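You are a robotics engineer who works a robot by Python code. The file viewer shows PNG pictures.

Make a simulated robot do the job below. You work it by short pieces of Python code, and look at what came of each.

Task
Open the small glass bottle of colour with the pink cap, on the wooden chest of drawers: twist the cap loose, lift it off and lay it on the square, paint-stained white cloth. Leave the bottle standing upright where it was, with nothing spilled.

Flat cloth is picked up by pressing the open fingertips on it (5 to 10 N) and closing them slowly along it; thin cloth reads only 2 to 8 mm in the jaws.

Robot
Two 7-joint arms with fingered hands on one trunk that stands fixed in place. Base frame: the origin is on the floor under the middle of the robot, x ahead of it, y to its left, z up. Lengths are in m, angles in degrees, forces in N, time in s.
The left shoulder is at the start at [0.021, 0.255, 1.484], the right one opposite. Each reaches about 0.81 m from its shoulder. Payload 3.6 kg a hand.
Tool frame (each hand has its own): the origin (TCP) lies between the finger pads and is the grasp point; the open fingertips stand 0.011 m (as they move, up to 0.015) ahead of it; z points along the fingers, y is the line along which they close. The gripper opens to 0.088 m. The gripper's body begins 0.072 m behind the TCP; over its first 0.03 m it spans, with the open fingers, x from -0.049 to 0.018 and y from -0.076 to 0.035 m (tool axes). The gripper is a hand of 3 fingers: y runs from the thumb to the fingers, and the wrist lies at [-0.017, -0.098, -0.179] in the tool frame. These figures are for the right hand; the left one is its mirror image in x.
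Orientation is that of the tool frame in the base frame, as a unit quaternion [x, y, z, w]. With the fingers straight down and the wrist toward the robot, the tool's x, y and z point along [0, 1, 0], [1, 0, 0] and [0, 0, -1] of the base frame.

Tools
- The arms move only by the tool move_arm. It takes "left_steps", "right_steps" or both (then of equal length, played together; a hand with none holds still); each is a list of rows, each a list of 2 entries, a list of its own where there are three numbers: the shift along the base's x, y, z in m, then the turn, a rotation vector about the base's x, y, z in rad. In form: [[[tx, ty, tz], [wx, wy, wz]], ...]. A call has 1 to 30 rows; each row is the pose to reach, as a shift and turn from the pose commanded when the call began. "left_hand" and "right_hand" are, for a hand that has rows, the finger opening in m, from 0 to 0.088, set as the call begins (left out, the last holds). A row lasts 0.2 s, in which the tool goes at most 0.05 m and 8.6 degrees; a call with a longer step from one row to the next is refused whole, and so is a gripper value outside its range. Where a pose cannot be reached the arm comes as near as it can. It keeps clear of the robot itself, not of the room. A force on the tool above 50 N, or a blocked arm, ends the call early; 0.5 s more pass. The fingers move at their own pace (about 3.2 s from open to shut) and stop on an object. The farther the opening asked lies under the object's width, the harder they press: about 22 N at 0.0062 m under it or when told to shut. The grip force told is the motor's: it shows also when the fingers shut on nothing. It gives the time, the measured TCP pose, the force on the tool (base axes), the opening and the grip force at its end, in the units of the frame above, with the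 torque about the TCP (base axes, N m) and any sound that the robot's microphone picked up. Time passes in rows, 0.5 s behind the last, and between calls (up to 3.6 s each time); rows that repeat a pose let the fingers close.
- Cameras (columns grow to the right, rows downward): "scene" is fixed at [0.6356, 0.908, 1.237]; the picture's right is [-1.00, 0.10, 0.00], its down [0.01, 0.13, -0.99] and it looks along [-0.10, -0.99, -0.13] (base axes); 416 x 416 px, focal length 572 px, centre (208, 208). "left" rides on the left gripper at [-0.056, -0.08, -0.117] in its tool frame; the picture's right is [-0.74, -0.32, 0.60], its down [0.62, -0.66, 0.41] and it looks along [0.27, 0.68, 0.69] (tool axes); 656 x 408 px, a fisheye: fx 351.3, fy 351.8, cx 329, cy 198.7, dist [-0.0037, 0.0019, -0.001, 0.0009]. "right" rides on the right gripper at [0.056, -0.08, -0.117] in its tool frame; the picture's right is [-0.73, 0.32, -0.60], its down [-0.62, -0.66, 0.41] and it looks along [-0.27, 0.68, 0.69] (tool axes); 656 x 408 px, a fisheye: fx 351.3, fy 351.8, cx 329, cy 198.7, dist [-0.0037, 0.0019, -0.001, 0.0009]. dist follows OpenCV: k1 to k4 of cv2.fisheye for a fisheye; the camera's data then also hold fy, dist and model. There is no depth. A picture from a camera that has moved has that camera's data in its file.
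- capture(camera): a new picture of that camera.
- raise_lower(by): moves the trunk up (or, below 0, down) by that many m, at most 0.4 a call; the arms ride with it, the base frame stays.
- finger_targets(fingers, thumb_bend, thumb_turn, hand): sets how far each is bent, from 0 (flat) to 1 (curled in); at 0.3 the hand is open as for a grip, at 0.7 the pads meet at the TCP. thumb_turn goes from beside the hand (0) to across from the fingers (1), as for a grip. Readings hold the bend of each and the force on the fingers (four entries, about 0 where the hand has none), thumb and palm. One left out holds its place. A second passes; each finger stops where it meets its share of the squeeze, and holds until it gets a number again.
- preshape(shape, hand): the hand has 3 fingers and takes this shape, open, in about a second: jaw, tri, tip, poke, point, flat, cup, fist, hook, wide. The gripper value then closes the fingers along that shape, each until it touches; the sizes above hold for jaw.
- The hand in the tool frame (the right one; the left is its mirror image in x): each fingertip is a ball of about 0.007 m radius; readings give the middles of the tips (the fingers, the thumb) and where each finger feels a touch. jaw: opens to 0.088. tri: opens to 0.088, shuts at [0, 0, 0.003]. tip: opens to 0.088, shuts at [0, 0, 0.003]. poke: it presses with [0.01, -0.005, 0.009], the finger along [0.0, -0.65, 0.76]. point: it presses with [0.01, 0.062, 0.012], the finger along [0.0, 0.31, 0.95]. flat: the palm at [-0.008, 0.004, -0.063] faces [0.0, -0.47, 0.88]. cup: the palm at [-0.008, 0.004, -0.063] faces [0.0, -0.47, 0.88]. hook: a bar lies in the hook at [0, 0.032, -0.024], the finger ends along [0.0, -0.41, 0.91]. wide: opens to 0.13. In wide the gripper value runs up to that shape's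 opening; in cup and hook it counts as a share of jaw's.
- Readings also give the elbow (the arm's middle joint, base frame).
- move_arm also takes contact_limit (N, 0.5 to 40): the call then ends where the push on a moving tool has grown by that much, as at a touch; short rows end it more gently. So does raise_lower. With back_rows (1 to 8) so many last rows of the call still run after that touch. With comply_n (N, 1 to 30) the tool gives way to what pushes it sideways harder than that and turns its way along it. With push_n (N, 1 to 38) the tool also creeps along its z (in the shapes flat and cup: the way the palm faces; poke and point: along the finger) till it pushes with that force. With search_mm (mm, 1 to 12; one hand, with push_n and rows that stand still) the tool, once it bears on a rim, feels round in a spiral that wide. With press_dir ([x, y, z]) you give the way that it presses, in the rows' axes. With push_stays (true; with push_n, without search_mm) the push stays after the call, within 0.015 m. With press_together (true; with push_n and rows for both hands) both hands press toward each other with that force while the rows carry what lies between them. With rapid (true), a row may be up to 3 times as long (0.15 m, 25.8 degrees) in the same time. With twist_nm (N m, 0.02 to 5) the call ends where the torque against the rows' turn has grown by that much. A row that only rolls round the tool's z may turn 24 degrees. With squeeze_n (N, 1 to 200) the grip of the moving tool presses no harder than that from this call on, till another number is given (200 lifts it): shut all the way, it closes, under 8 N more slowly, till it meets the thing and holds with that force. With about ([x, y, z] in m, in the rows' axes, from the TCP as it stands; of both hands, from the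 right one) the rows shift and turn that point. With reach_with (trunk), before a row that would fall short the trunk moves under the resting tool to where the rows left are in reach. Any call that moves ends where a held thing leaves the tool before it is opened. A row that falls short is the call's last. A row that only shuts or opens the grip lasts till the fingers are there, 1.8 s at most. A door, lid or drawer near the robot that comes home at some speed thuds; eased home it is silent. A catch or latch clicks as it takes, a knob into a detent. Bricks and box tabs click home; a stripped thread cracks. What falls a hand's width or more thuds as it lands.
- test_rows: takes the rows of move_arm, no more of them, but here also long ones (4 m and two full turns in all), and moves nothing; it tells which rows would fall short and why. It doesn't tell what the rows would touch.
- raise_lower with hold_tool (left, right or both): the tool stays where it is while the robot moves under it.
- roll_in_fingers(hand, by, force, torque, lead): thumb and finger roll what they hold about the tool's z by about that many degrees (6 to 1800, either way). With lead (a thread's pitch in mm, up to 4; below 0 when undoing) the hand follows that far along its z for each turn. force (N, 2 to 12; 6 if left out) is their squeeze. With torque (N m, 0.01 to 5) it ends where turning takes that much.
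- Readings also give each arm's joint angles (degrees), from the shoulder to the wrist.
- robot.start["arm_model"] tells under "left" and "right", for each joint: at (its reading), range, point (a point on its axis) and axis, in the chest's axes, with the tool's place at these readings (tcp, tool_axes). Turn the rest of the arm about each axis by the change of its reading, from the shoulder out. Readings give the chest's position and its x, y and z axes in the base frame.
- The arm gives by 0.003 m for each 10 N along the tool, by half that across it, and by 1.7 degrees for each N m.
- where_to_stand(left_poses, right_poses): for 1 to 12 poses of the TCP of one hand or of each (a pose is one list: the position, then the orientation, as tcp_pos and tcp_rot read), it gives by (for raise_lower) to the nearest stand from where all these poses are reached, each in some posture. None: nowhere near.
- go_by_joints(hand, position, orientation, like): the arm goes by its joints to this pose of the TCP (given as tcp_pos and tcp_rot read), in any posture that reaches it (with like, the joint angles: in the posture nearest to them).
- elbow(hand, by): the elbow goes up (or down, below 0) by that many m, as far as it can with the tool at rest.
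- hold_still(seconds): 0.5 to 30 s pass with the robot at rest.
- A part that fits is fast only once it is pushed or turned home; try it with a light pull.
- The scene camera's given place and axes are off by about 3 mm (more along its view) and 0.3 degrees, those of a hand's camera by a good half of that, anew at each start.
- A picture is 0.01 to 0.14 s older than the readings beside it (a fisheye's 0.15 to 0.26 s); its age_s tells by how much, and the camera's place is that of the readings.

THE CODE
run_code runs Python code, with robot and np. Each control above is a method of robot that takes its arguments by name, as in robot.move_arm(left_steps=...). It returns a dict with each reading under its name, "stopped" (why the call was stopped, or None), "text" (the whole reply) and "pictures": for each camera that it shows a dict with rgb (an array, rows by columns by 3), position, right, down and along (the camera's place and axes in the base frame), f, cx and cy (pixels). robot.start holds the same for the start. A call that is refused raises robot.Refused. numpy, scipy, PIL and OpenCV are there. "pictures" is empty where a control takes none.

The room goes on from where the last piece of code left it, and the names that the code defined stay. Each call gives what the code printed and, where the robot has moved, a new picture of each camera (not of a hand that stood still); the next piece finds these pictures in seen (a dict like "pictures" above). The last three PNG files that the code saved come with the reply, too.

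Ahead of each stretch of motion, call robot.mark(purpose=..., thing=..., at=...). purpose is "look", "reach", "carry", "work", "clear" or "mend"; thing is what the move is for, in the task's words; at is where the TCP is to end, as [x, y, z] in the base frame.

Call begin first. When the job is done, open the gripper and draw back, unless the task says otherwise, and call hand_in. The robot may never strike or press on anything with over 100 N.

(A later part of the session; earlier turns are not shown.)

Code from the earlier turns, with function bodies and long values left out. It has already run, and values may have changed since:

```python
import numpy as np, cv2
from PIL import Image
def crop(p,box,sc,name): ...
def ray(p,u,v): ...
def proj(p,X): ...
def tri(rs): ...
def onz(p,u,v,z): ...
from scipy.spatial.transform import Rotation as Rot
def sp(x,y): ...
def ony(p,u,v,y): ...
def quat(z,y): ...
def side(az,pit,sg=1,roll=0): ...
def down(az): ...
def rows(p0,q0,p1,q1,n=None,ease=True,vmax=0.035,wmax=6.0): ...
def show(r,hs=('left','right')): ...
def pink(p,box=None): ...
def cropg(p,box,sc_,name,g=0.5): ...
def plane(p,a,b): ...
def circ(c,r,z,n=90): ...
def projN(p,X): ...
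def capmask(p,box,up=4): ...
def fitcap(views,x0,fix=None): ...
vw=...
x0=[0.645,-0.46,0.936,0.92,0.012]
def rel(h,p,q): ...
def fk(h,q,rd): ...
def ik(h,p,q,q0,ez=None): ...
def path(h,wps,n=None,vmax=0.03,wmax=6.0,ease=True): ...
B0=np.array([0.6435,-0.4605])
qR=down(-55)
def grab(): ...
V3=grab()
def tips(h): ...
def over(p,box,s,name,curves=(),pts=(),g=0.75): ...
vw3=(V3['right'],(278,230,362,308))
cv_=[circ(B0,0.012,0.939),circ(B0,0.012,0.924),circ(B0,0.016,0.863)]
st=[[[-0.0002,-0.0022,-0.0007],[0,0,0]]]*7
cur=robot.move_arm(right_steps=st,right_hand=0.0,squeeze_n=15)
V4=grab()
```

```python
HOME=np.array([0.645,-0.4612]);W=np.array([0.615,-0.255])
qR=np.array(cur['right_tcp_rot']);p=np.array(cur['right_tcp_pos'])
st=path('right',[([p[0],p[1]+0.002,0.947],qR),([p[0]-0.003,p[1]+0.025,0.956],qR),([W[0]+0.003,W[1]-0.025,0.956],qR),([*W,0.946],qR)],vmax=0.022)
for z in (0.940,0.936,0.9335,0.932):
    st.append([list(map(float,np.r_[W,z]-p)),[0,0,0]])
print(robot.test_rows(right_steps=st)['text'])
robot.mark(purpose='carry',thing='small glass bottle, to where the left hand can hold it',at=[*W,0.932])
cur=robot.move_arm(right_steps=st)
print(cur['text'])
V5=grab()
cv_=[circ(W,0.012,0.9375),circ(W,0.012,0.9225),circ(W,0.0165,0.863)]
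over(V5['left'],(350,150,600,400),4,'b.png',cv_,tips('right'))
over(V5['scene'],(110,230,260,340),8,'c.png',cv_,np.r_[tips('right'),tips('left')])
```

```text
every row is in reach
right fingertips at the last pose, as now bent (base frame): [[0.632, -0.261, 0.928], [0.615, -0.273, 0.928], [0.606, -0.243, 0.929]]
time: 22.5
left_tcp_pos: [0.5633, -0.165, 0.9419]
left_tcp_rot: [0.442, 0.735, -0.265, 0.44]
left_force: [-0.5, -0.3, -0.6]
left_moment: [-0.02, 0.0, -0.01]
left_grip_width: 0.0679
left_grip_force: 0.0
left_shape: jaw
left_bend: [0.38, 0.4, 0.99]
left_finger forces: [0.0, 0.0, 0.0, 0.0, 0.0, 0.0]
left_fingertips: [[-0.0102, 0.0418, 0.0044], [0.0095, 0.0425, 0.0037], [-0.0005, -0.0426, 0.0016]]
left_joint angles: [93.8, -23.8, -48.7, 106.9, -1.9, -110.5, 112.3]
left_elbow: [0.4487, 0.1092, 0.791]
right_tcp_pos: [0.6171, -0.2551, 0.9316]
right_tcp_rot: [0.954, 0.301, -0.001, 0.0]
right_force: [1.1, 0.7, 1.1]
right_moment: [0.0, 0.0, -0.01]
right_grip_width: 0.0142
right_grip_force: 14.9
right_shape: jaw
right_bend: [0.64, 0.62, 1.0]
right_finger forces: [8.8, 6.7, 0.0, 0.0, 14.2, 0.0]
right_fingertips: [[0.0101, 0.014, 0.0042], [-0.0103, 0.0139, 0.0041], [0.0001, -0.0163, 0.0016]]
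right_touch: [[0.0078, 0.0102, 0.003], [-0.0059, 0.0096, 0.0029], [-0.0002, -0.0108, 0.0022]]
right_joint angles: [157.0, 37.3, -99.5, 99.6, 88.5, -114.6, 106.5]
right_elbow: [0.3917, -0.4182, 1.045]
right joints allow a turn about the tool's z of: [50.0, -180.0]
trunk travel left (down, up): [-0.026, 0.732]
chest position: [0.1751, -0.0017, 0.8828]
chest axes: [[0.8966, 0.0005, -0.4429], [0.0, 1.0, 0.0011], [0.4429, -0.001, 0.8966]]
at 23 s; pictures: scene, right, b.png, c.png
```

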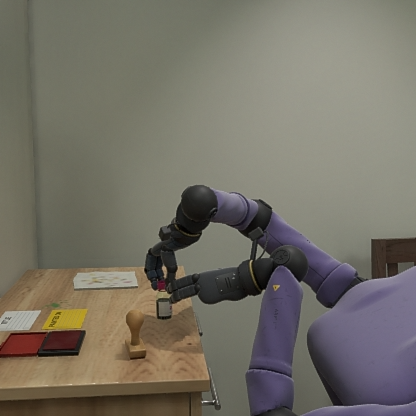

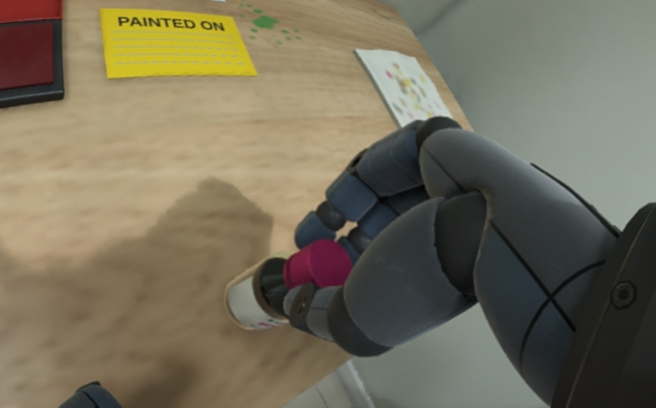

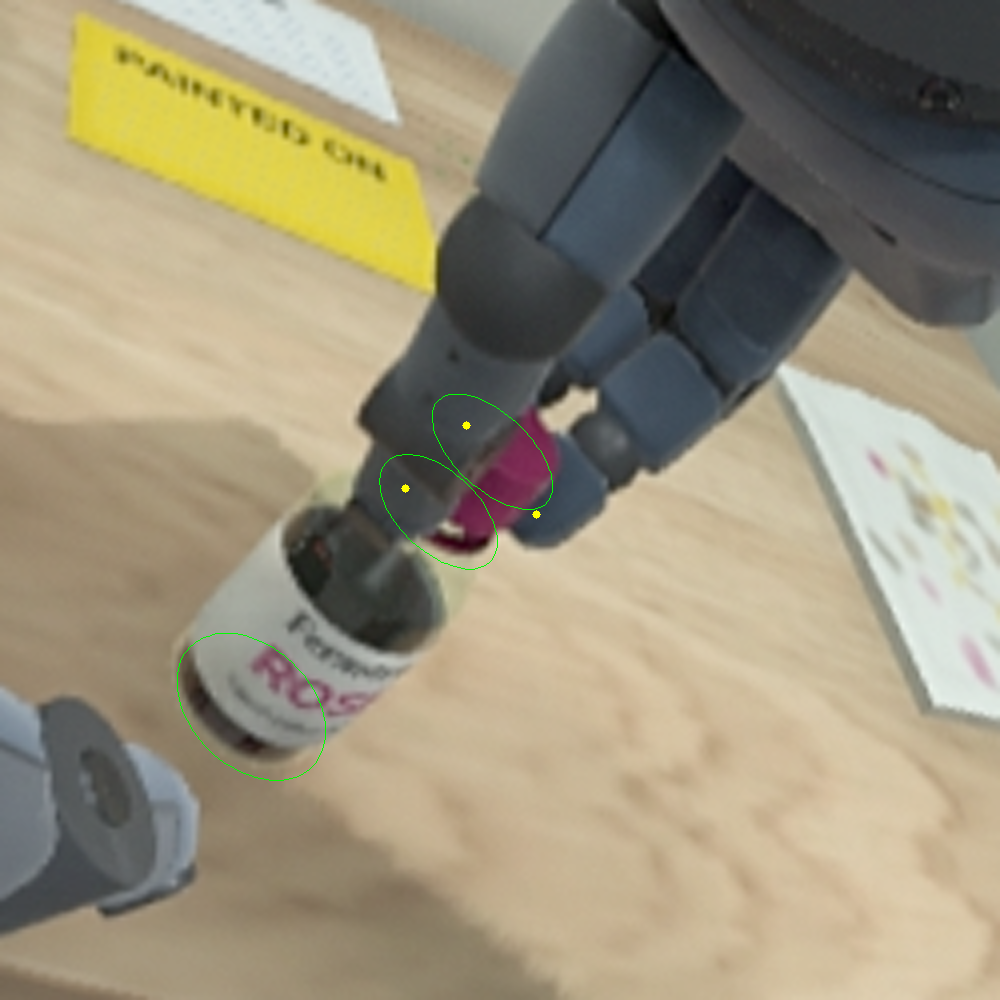

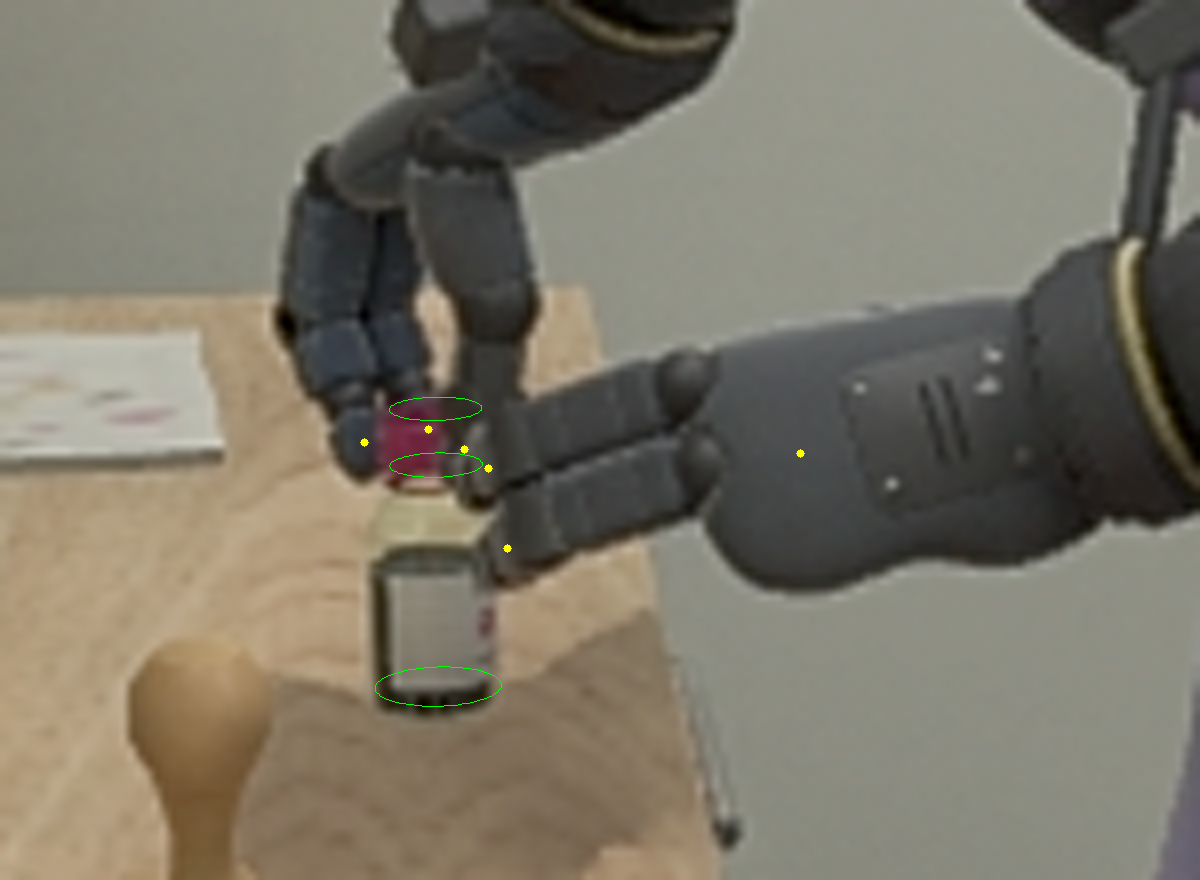

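```python
Wb=np.array([0.618,-0.2545]);qL=side(-64,26)
zL=Rot.from_quat(qL).apply([0,0,1]);pL=np.r_[Wb,0.889]-0.003*zL
st=path('left',[(pL-0.035*zL,qL),(pL,qL)],vmax=0.016)
t=robot.test_rows(left_steps=st)['text'];print(t)
if t.startswith('every'):
    robot.mark(purpose='reach',thing='small glass bottle, to hold it against the twist',at=list(map(float,pL)))
    cur=robot.move_arm(left_steps=st,left_hand=0.056)
    print(cur['text']);print(pL,tips('left'))
    V6=grab()
    cv_=[circ(Wb,0.0165,0.889),circ(Wb,0.0165,0.863)]
    over(V6['right'],(130,170,400,408),4,'a.png',cv_,tips('left'))
    over(V6['left'],(220,100,480,350),4,'b.png',cv_,tips('left'))
    over(V6['scene'],(110,230,260,340),8,'c.png',cv_,tips('left'))
```

```text
every row is in reach
left fingertips at the last pose, as now bent (base frame): [[0.659, -0.242, 0.898], [0.655, -0.234, 0.88], [0.58, -0.274, 0.89]]
time: 25.3
left_tcp_pos: [0.616, -0.2531, 0.8896]
left_tcp_rot: [0.448, 0.72, -0.281, 0.449]
left_force: [-0.8, 0.7, -0.6]
left_moment: [0.05, 0.0, 0.0]
left_grip_width: 0.0543
left_grip_force: 0.1
left_shape: jaw
left_bend: [0.45, 0.46, 0.99]
left_finger forces: [0.0, 0.0, 0.0, 0.0, 0.1, 0.0]
left_fingertips: [[-0.0099, 0.0349, 0.0036], [0.0098, 0.035, 0.0041], [0.0002, -0.036, 0.0014]]
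left_joint angles: [109.1, -19.3, -68.9, 84.9, 14.3, -86.6, 138.1]
left_elbow: [0.4719, 0.1264, 0.8512]
right_tcp_pos: [0.6171, -0.2552, 0.9316]
right_tcp_rot: [0.954, 0.301, -0.002, 0.0]
right_force: [0.6, 0.4, 0.1]
right_moment: [0.0, -0.01, 0.01]
right_grip_width: 0.014
right_grip_force: 15.3
right_shape: jaw
right_bend: [0.64, 0.63, 1.0]
right_finger forces: [10.0, 5.4, 0.0, 0.0, 14.1, 0.0]
right_fingertips: [[0.0102, 0.0134, 0.0035], [-0.0096, 0.0142, 0.0034], [0.0009, -0.0172, 0.0035]]
right_touch: [[0.0075, 0.0086, 0.0032], [-0.0056, 0.0097, 0.003], [0.0011, -0.012, 0.003]]
right_joint angles: [157.2, 37.3, -99.5, 99.5, 88.6, -114.8, 106.4]
right_elbow: [0.3917, -0.4182, 1.045]
left joints allow a turn about the tool's z of: [210.0, -30.0]
trunk travel left (down, up): [-0.026, 0.732]
chest position: [0.1742, -0.002, 0.8825]
chest axes: [[0.8958, 0.0006, -0.4445], [0.0, 1.0, 0.0013], [0.4445, -0.0012, 0.8958]]
[ 0.61681798 -0.25207651  0.89031511] [[ 0.65068515 -0.24452295  0.89683567]
 [ 0.64712849 -0.23714212  0.87891296]
 [ 0.58419458 -0.27000891  0.88889023]]
at 25 s; pictures: scene, left, a.png, b.png, c.png
```

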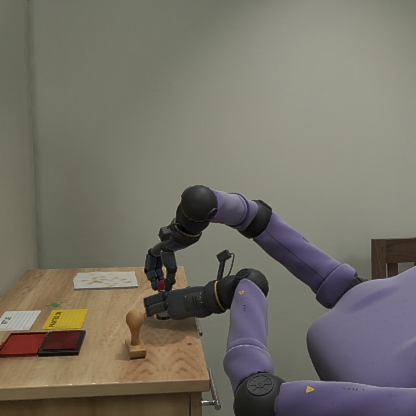

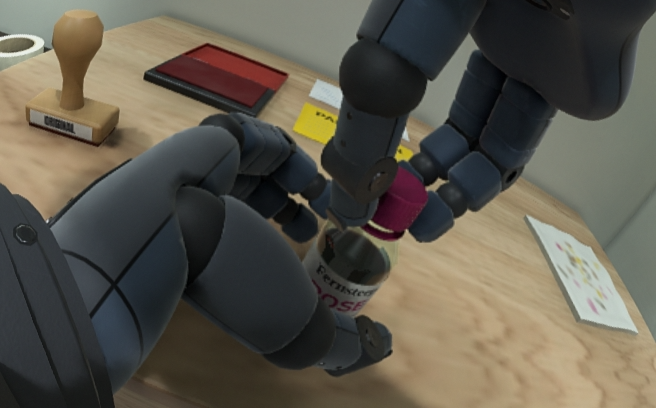

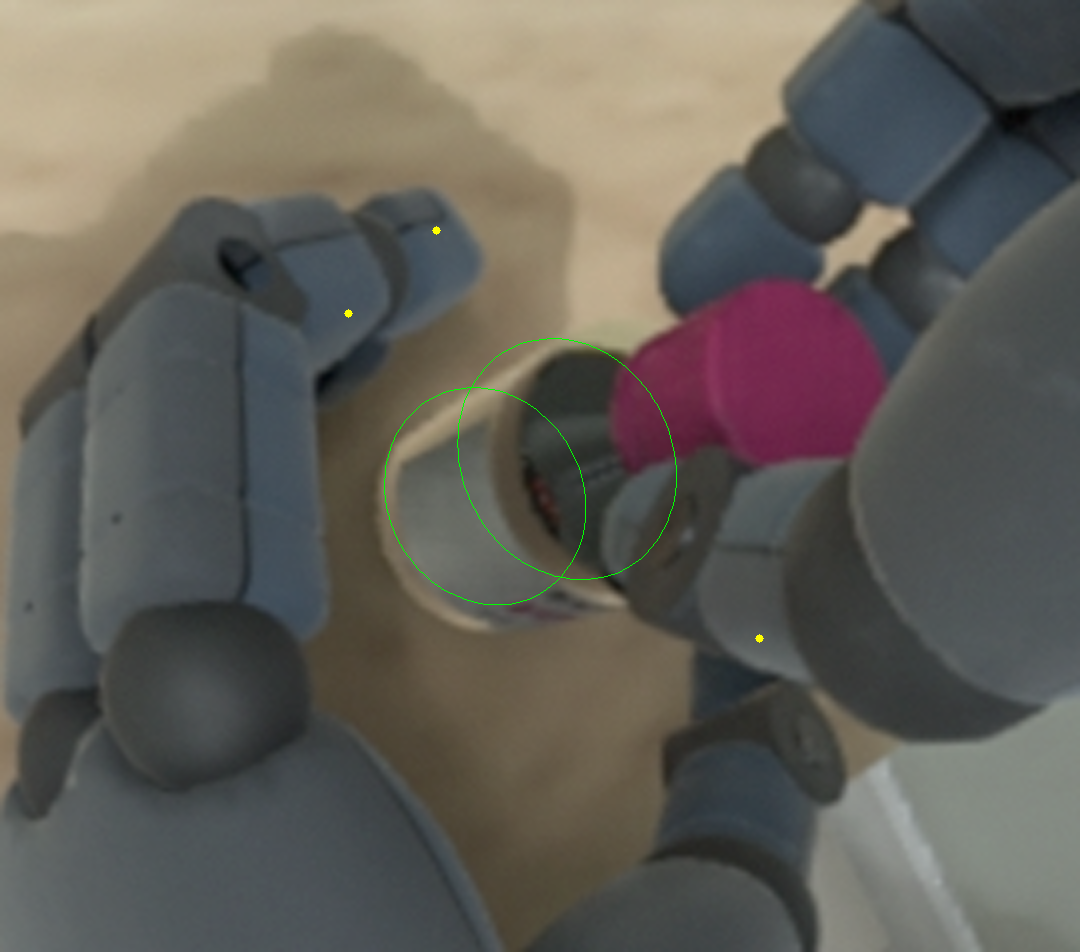

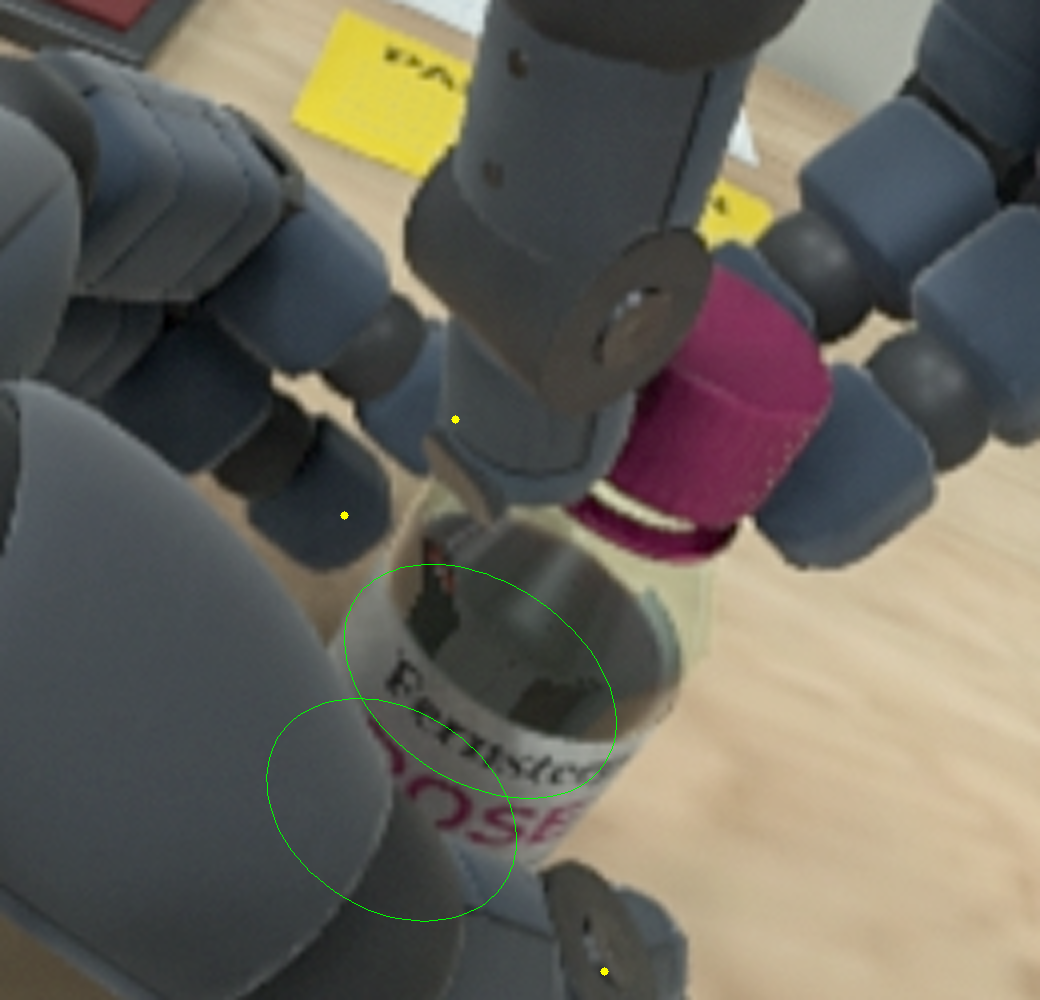

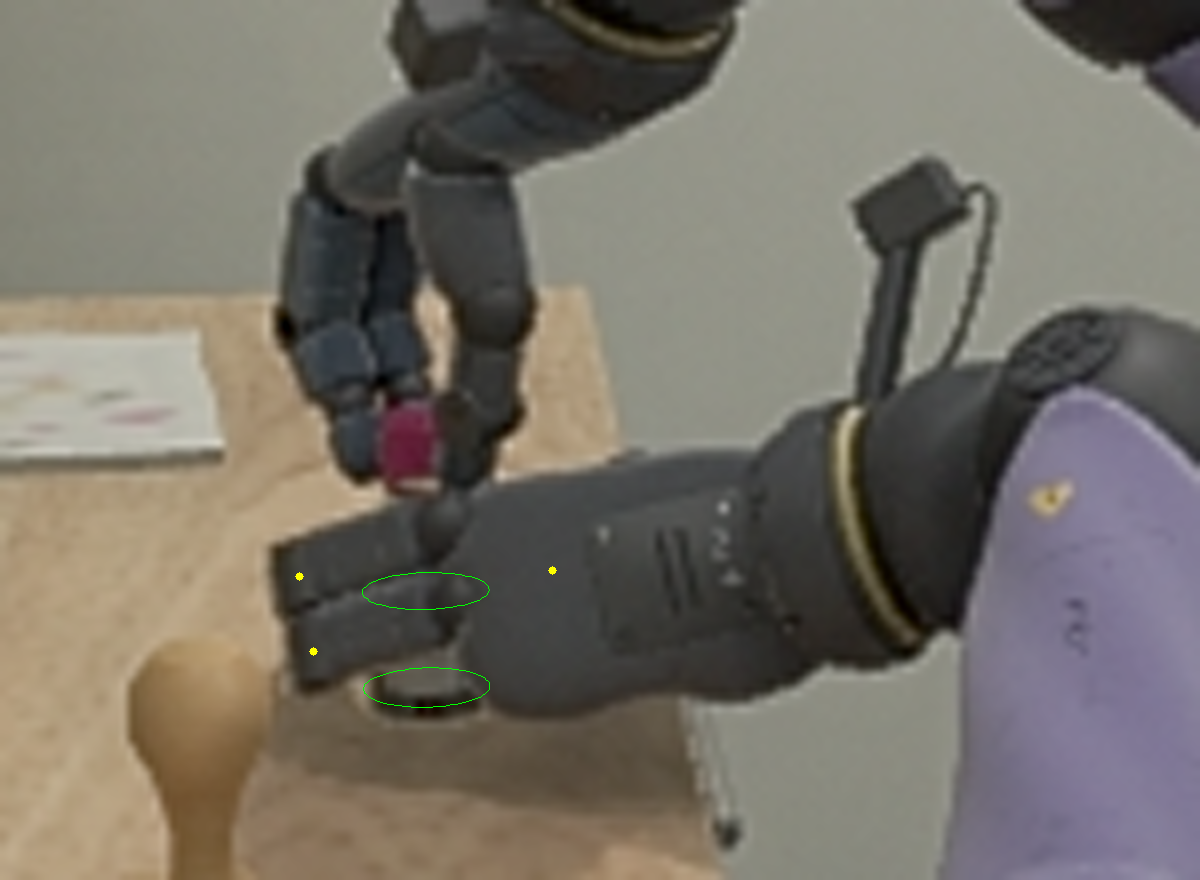

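```python
robot.mark(purpose='reach',thing='small glass bottle, to hold it against the twist',at=list(map(float,cur['left_tcp_pos'])))
Z=[[0,0,0],[0,0,0]]
cur=robot.move_arm(left_steps=[Z]*6,left_hand=0.0,squeeze_n=22)
print(cur['text'])
V7=grab()
over(V7['right'],(130,170,400,408),4,'a.png',cv_,tips('left'))
over(V7['left'],(220,100,480,350),4,'b.png',cv_,tips('left'))
print(robot.test_rows(right_steps=[[[0,0,0],[0,0,float(np.radians(a))]] for a in range(15,166,15)])['text'])
```

```text
time: 27.9
left_tcp_pos: [0.616, -0.253, 0.8898]
left_tcp_rot: [0.449, 0.719, -0.281, 0.449]
left_force: [0.4, 0.5, 0.1]
left_mean force: [0.11, 0.24, 0.0]
left_moment: [0.0, 0.0, -0.01]
left_grip_width: 0.0241
left_grip_force: 22.2
left_shape: jaw
left_bend: [0.59, 0.6, 1.0]
left_finger forces: [11.0, 9.4, 0.1, 0.1, 19.6, 0.0]
left_fingertips: [[-0.01, 0.02, 0.0029], [0.0102, 0.0201, 0.0031], [0.0001, -0.0225, 0.0029]]
left_touch: [[-0.0088, 0.0145, 0.0032], [0.0097, 0.0153, 0.0048], [-0.0007, -0.0186, 0.0037]]
left_joint angles: [109.1, -19.4, -68.9, 84.9, 14.3, -86.6, 138.1]
left_elbow: [0.4719, 0.1264, 0.8512]
right_tcp_pos: [0.617, -0.2552, 0.9316]
right_tcp_rot: [0.954, 0.301, -0.002, 0.0]
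right_force: [-0.6, 0.2, -0.2]
right_mean force: [-0.28, -0.16, -0.4]
right_moment: [-0.03, 0.02, -0.01]
right_grip_width: 0.014
right_grip_force: 14.3
right_shape: jaw
right_bend: [0.65, 0.62, 1.0]
right_finger forces: [8.7, 7.1, 0.1, 0.1, 14.4, 0.0]
right_fingertips: [[0.0102, 0.0135, 0.0034], [-0.0104, 0.0123, 0.0032], [0.0, -0.0167, 0.0026]]
right_touch: [[0.0071, 0.0089, 0.0031], [-0.0059, 0.0101, 0.0038], [-0.0001, -0.0123, 0.0015]]
right_joint angles: [157.2, 37.3, -99.4, 99.5, 88.6, -114.8, 106.4]
right_elbow: [0.3917, -0.4182, 1.045]
left joints allow a turn about the tool's z of: [210.0, -30.0]
trunk travel left (down, up): [-0.026, 0.732]
chest position: [0.1742, -0.002, 0.8825]
chest axes: [[0.8958, 0.0005, -0.4445], [0.0, 1.0, 0.0012], [0.4445, -0.0011, 0.8958]]
every row is in reach
right fingertips at the last pose, as now bent (base frame): [[0.602, -0.247, 0.928], [0.62, -0.24, 0.928], [0.621, -0.272, 0.928]]
at 28 s; pictures: scene, left, a.png, b.png
```

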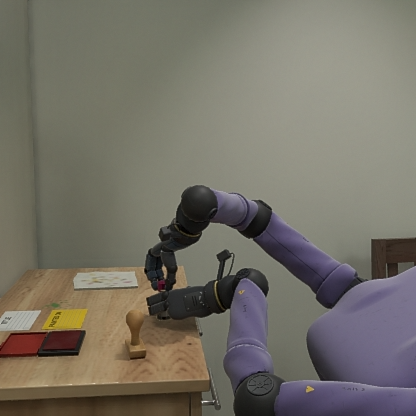

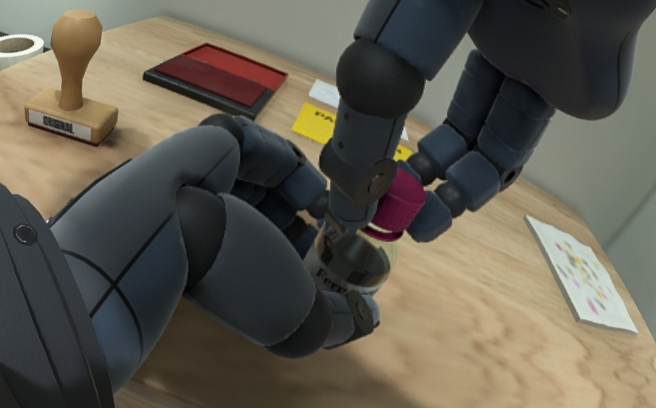

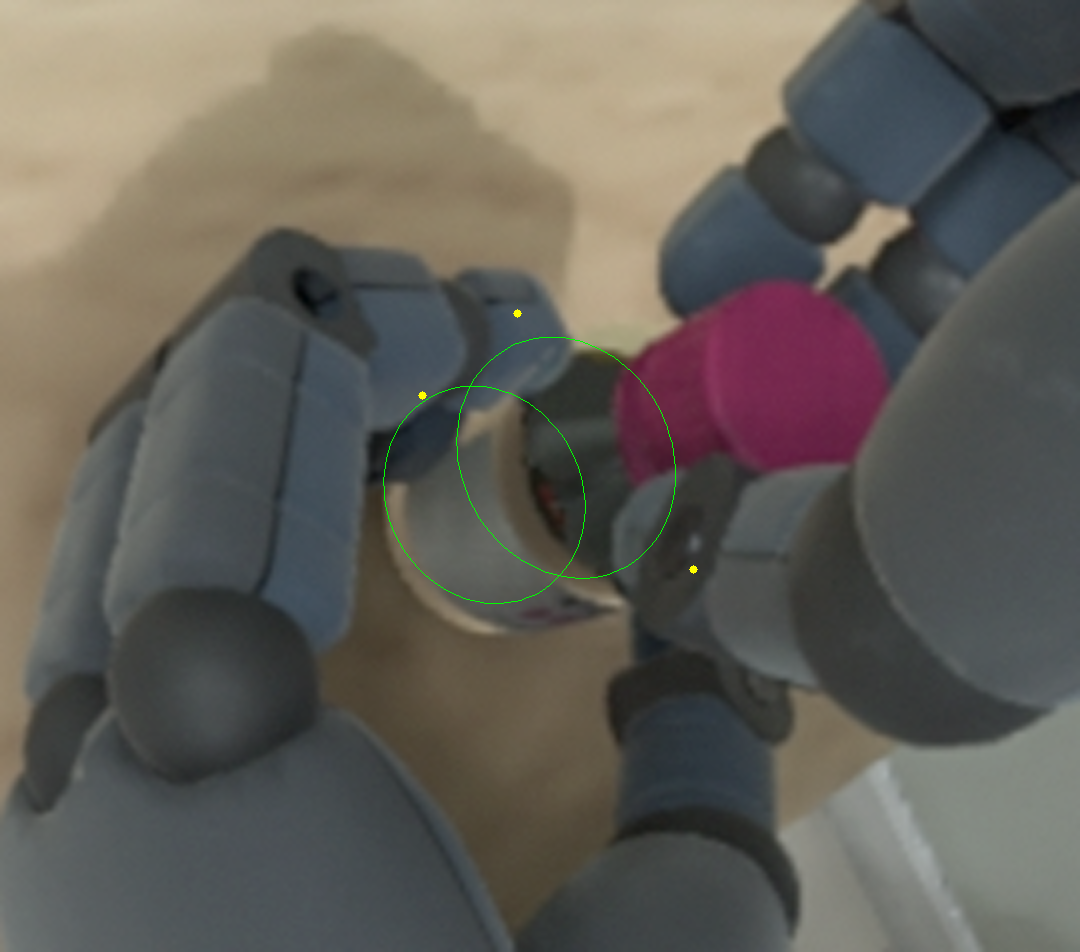

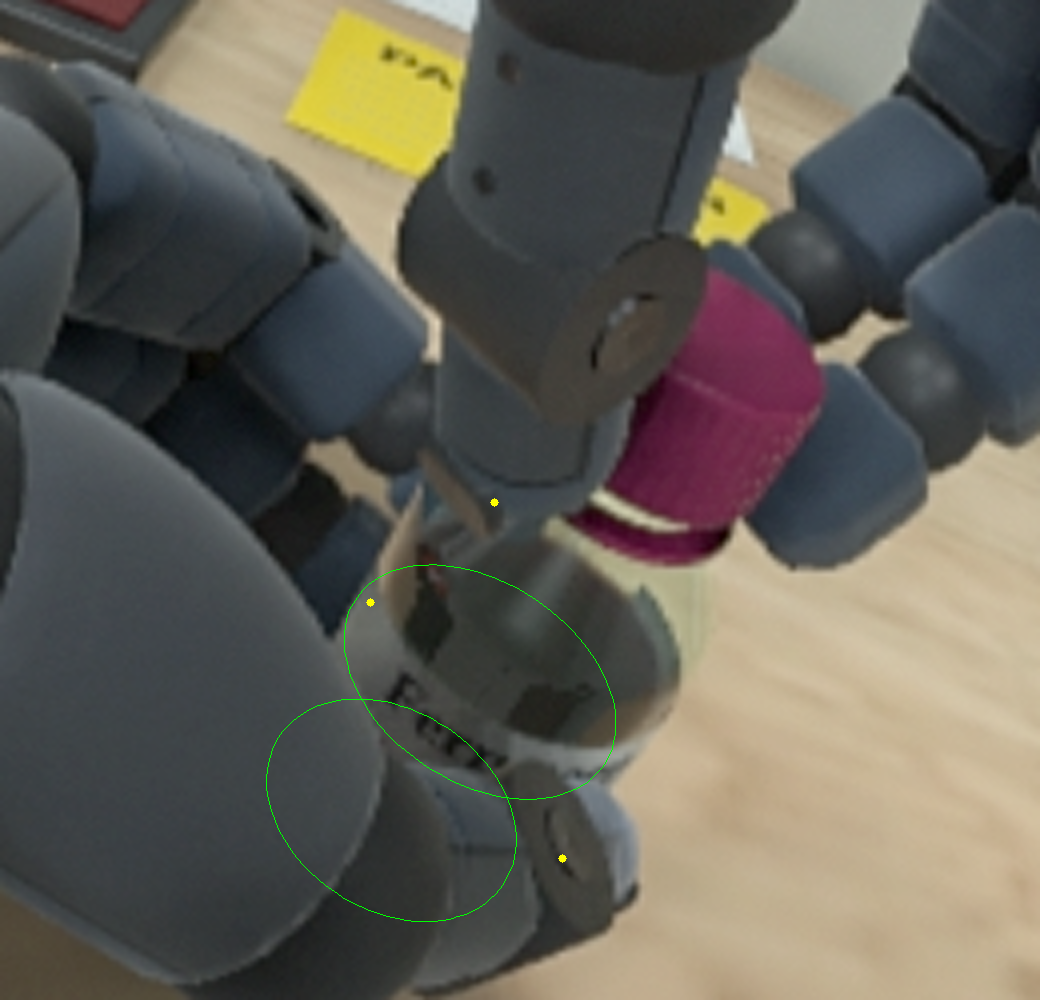

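```python
def twist(angles,lead=0.0027): return [[[0,0,float(lead*a/360)],[0,0,float(np.radians(a))]] for a in angles]
def brief(r):
    print('stopped',r['stopped'],'t',r['time'])
    for l in r['text'].split('\n'):
        if not any(k in l for k in ('shape','bend','chest','trunk travel','time:')): print(' ',l)
robot.mark(purpose='work',thing='pink cap, twist it loose',at=list(map(float,cur['right_tcp_pos'])))
cur=robot.move_arm(right_steps=twist([0,3,8,15,23,31,39,45]),right_hand=0.0,squeeze_n=22)
brief(cur)
V8=grab()
over(V8['right'],(130,170,400,408),4,'a.png')
over(V8['left'],(220,100,480,350),4,'b.png')
```

```text
stopped None t 30.0
  left_tcp_pos: [0.6156, -0.2534, 0.8896]
  left_tcp_rot: [0.448, 0.72, -0.28, 0.45]
  left_force: [0.1, -0.8, -0.5]
  left_moment: [0.02, 0.04, 0.06]
  left_grip_width: 0.0233
  left_grip_force: 22.3
  left_finger forces: [12.1, 9.7, 0.0, 0.0, 21.5, 0.1]
  left_fingertips: [[-0.0103, 0.0193, 0.0022], [0.0102, 0.0192, 0.0027], [-0.001, -0.0224, 0.0023]]
  left_touch: [[-0.009, 0.0135, 0.003], [0.0091, 0.0153, 0.0048], [-0.0007, -0.018, 0.0038]]
  left_joint angles: [109.2, -19.5, -68.9, 84.8, 14.2, -86.8, 138.2]
  left_elbow: [0.4729, 0.1247, 0.8503]
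  right_tcp_pos: [0.616, -0.2549, 0.9302]
  right_tcp_rot: [0.767, 0.641, 0.0, 0.001]
  right_force: [0.0, -0.4, 2.1]
  right_moment: [-0.03, 0.0, -0.01]
  right_grip_width: 0.0136
  right_grip_force: 22.2
  right_finger forces: [11.4, 13.4, 0.1, 0.0, 23.1, 0.1]
  right_fingertips: [[0.0102, 0.0135, 0.0034], [-0.0104, 0.0123, 0.0032], [0.002, -0.0162, 0.0024]]
  right_touch: [[0.0067, 0.0097, 0.003], [-0.0071, 0.0089, 0.0033], [0.0021, -0.0116, 0.0014]]
  right_joint angles: [154.0, 50.8, -91.7, 107.8, 86.9, -94.2, 65.0]
  right_elbow: [0.3638, -0.4791, 1.0101]
  right joints allow a turn about the tool's z of: [100.0, -130.0]
at 30 s; pictures: scene, right, a.png, b.png
```

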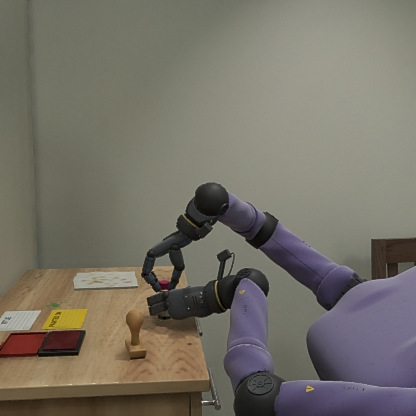

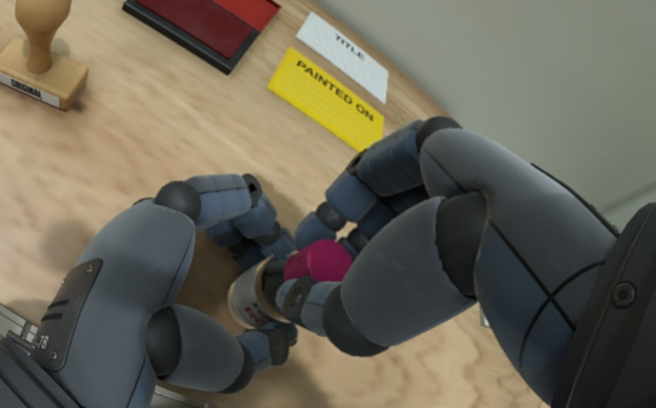

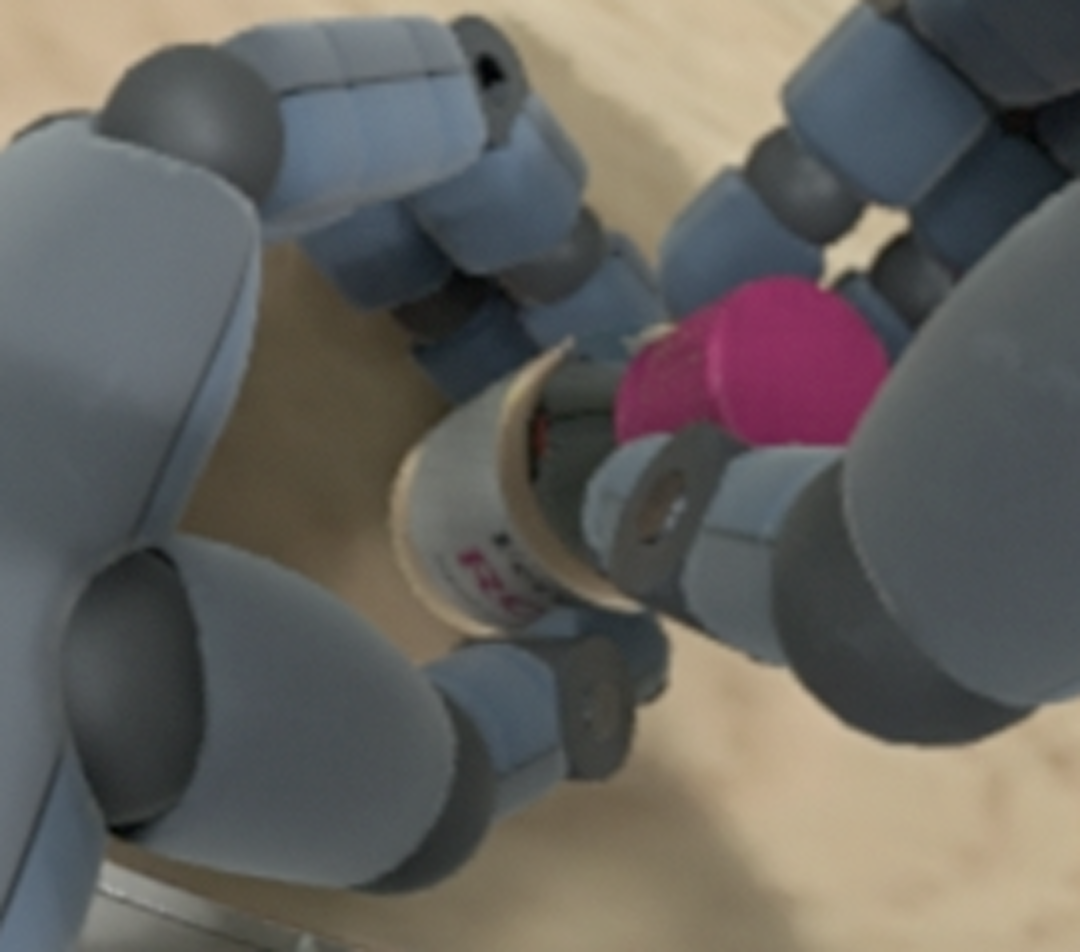

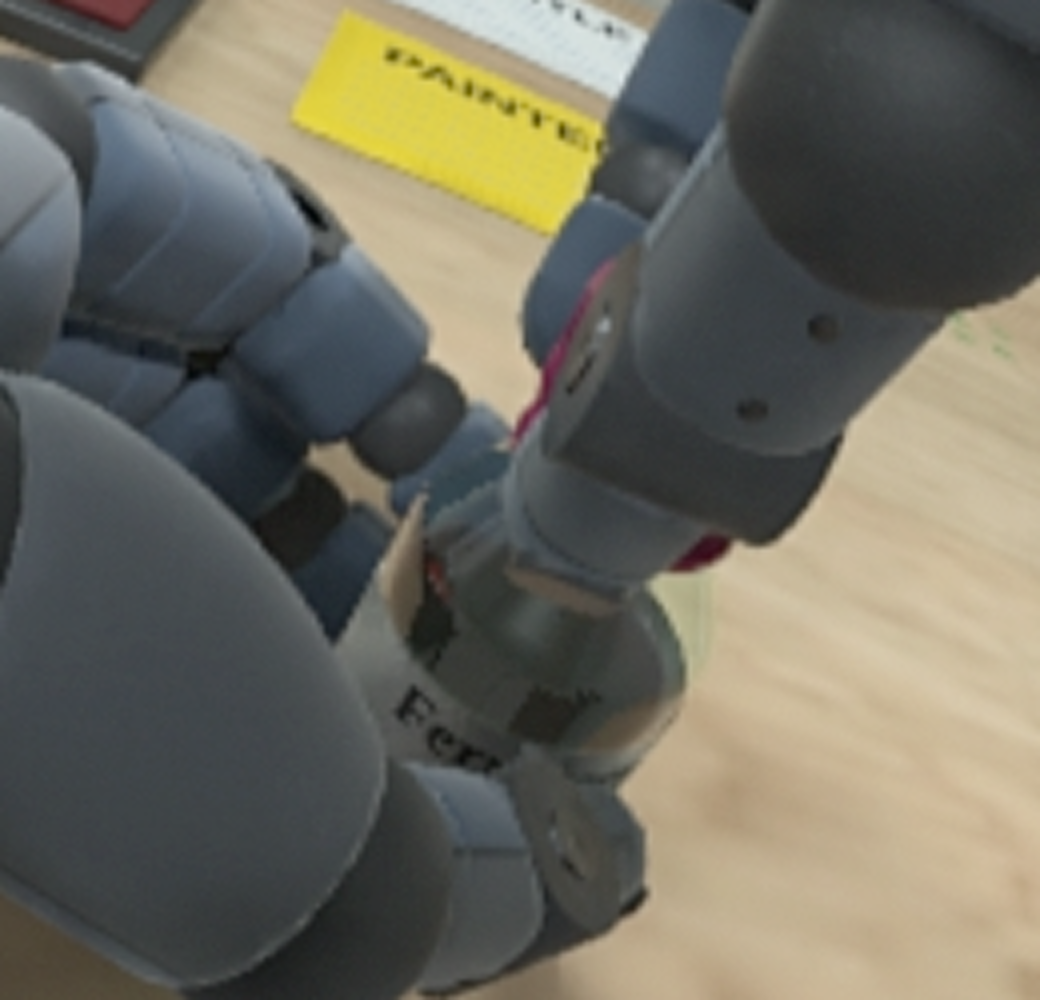

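```python
st=twist([6,17,30,44,58,72,86,99,109,115],lead=0.006)
t=robot.test_rows(right_steps=st)['text'];print(t)
cur=robot.move_arm(right_steps=st)
brief(cur)
V9=grab()
over(V9['right'],(130,170,400,408),4,'a.png')
over(V9['left'],(220,100,480,350),4,'b.png')
```

```text
every row is in reach
right fingertips at the last pose, as now bent (base frame): [[0.602, -0.246, 0.93], [0.622, -0.24, 0.93], [0.618, -0.272, 0.931]]
stopped None t 32.4
  left_tcp_pos: [0.6162, -0.253, 0.8896]
  left_tcp_rot: [0.448, 0.719, -0.28, 0.45]
  left_force: [0.2, -0.5, 1.5]
  left_moment: [0.04, -0.01, 0.01]
  left_grip_width: 0.0233
  left_grip_force: 22.1
  left_finger forces: [10.8, 11.1, 0.0, 0.0, 21.6, 0.0]
  left_fingertips: [[-0.0103, 0.0193, 0.0022], [0.0102, 0.0192, 0.0027], [0.0004, -0.0224, 0.0024]]
  left_touch: [[-0.0088, 0.0145, 0.0028], [0.0084, 0.0148, 0.0049], [-0.0003, -0.0186, 0.0033]]
  left_joint angles: [109.0, -19.3, -69.0, 84.9, 14.2, -86.6, 138.1]
  left_elbow: [0.4732, 0.1248, 0.8516]
  right_tcp_pos: [0.6163, -0.2557, 0.9322]
  right_tcp_rot: [-0.131, 0.991, 0.003, 0.0]
  right_force: [-0.4, -0.3, -2.7]
  right_moment: [-0.02, -0.01, -0.09]
  right_grip_width: 0.0135
  right_grip_force: 21.8
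  right_finger forces: [8.5, 16.2, 0.0, 0.0, 22.2, 0.0]
  right_fingertips: [[0.0102, 0.0135, 0.0034], [-0.0104, 0.0123, 0.0032], [0.0015, -0.0159, 0.0025]]
  right_touch: [[0.0057, 0.0102, 0.0023], [-0.0068, 0.0098, 0.0028], [0.0001, -0.0111, 0.0016]]
  right_joint angles: [134.9, 41.6, -74.2, 68.2, 131.0, -106.3, -59.8]
  right_elbow: [0.4225, -0.4413, 0.966]
  right joints allow a turn about the tool's z of: [210.0, -20.0]
at 32 s; pictures: scene, right, a.png, b.png
```

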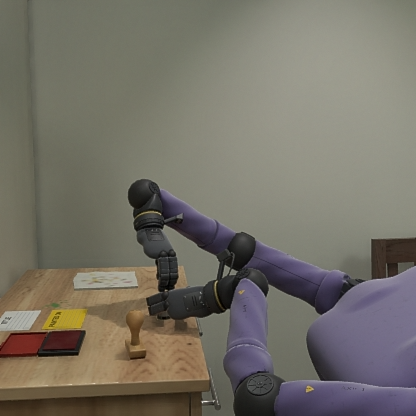

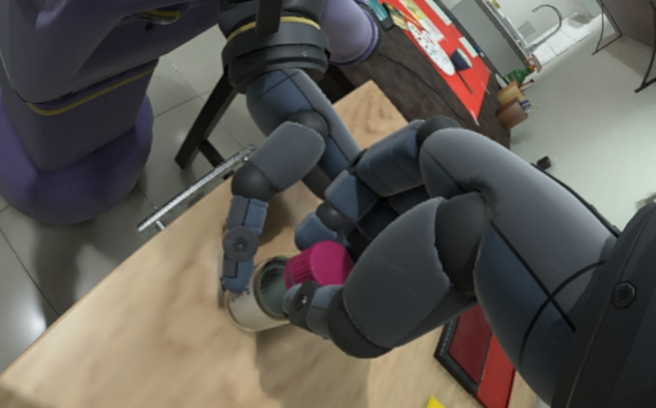

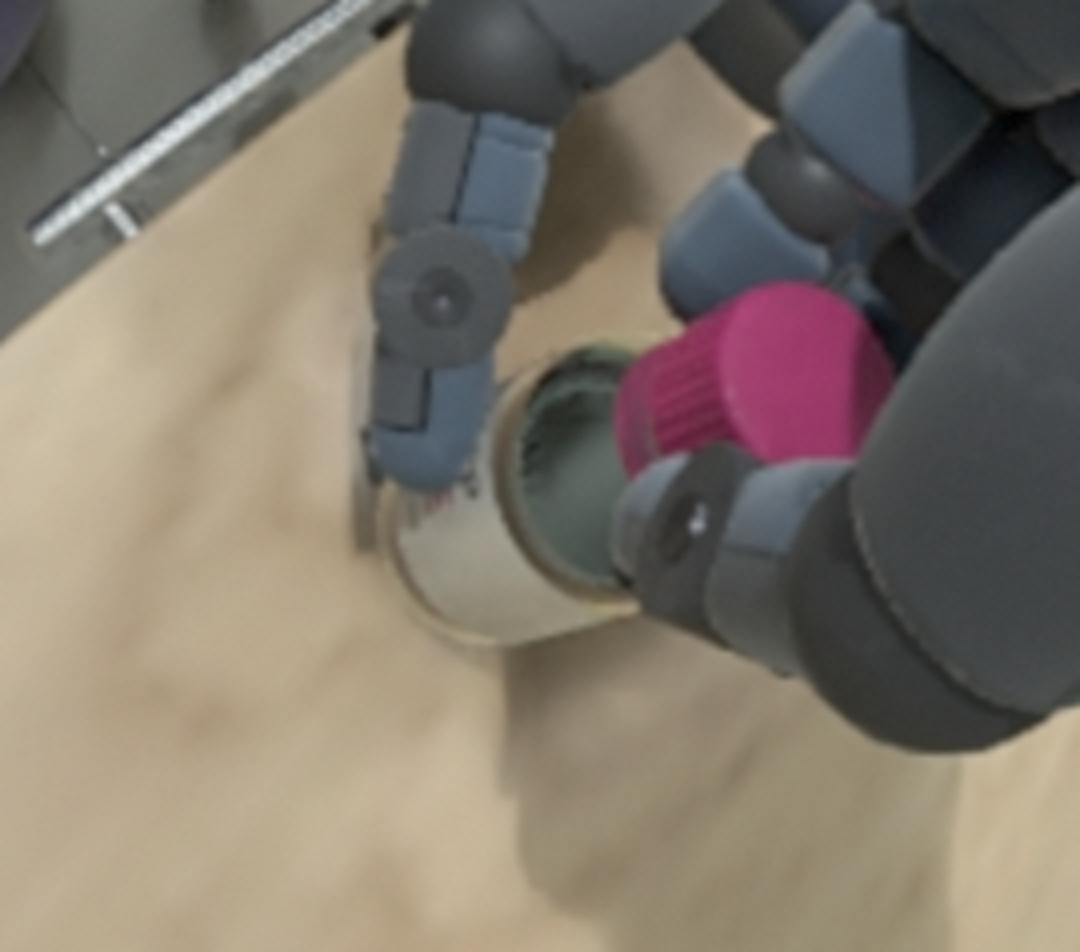

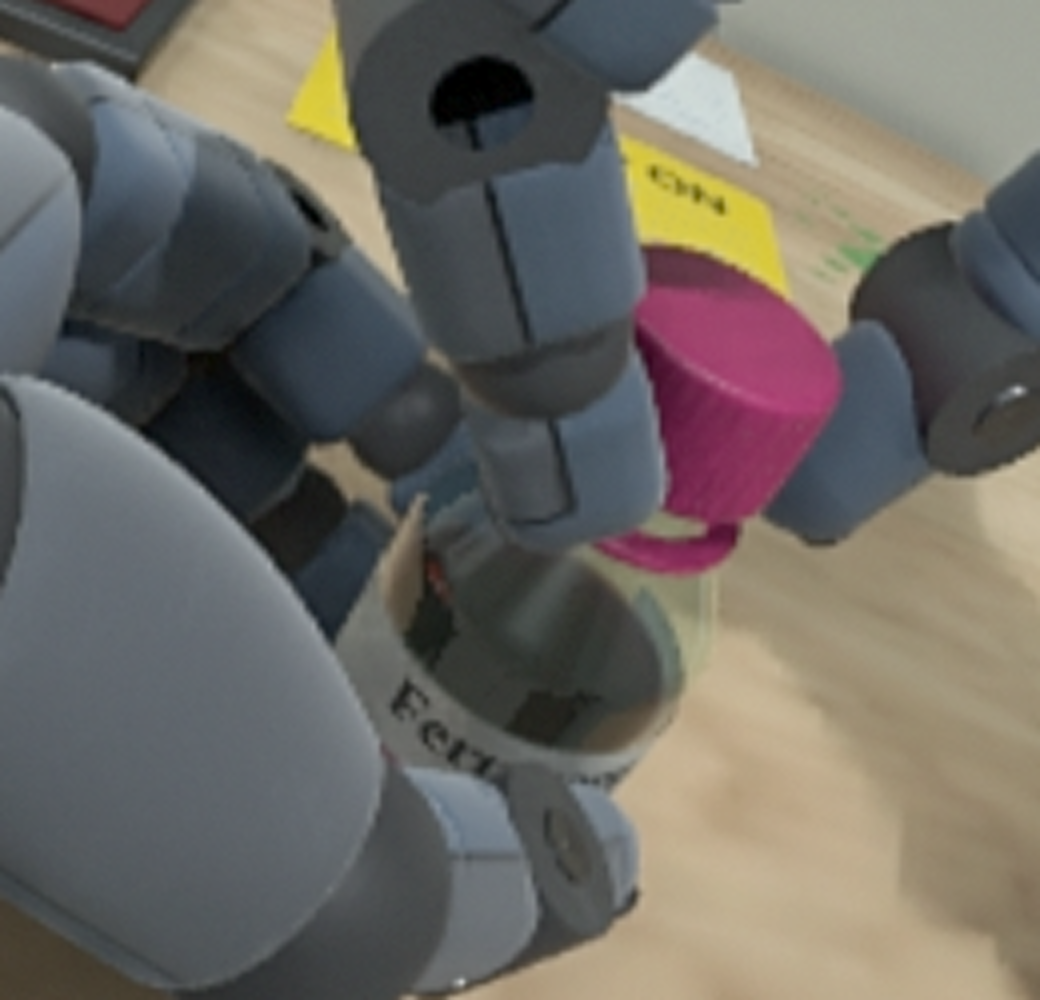

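```python
robot.mark(purpose='work',thing='pink cap, twist it loose',at=[0.6165,-0.2553,0.9325])
back=[0,0,-6,-18,-35,-54,-73,-92,-111,-129,-144,-155,-160]
cur=robot.move_arm(right_steps=twist(back,lead=0),right_hand=0.028)
brief(cur)
V10=grab()
over(V10['right'],(130,170,400,408),4,'a.png')
over(V10['left'],(220,100,480,350),4,'b.png')
```

```text
stopped None t 36.0
  left_tcp_pos: [0.616, -0.2531, 0.8897]
  left_tcp_rot: [0.448, 0.72, -0.281, 0.45]
  left_force: [-0.4, 0.1, 2.0]
  left_moment: [0.07, 0.01, 0.04]
  left_grip_width: 0.0226
  left_grip_force: 22.2
  left_finger forces: [10.6, 9.4, 0.0, 0.1, 20.5, 0.0]
  left_fingertips: [[-0.0101, 0.02, 0.0036], [0.0101, 0.0202, 0.0048], [-0.0002, -0.0217, 0.0019]]
  left_touch: [[-0.0093, 0.0154, 0.0031], [0.0091, 0.0143, 0.0056], [-0.0001, -0.0167, 0.0034]]
  left_joint angles: [109.0, -19.4, -68.9, 84.8, 14.3, -86.5, 138.1]
  left_elbow: [0.4736, 0.1247, 0.8496]
  right_tcp_pos: [0.6166, -0.2557, 0.9318]
  right_tcp_rot: [0.954, 0.301, 0.002, -0.001]
  right_force: [-0.3, 0.0, -0.3]
  right_moment: [-0.01, 0.01, -0.02]
  right_grip_width: 0.0283
  right_grip_force: 0.0
  right_finger forces: [0.1, 0.1, 0.0, 0.1, 0.0, 0.1]
  right_fingertips: [[0.01, 0.0224, 0.0039], [-0.0094, 0.0221, 0.0031], [0.0, -0.0223, 0.0024]]
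  right_joint angles: [156.1, 37.7, -97.9, 99.8, 87.9, -115.6, 106.5]
  right_elbow: [0.3942, -0.4236, 1.0427]
  right joints allow a turn about the tool's z of: [50.0, -180.0]
at 36 s; pictures: scene, right, a.png, b.png
```

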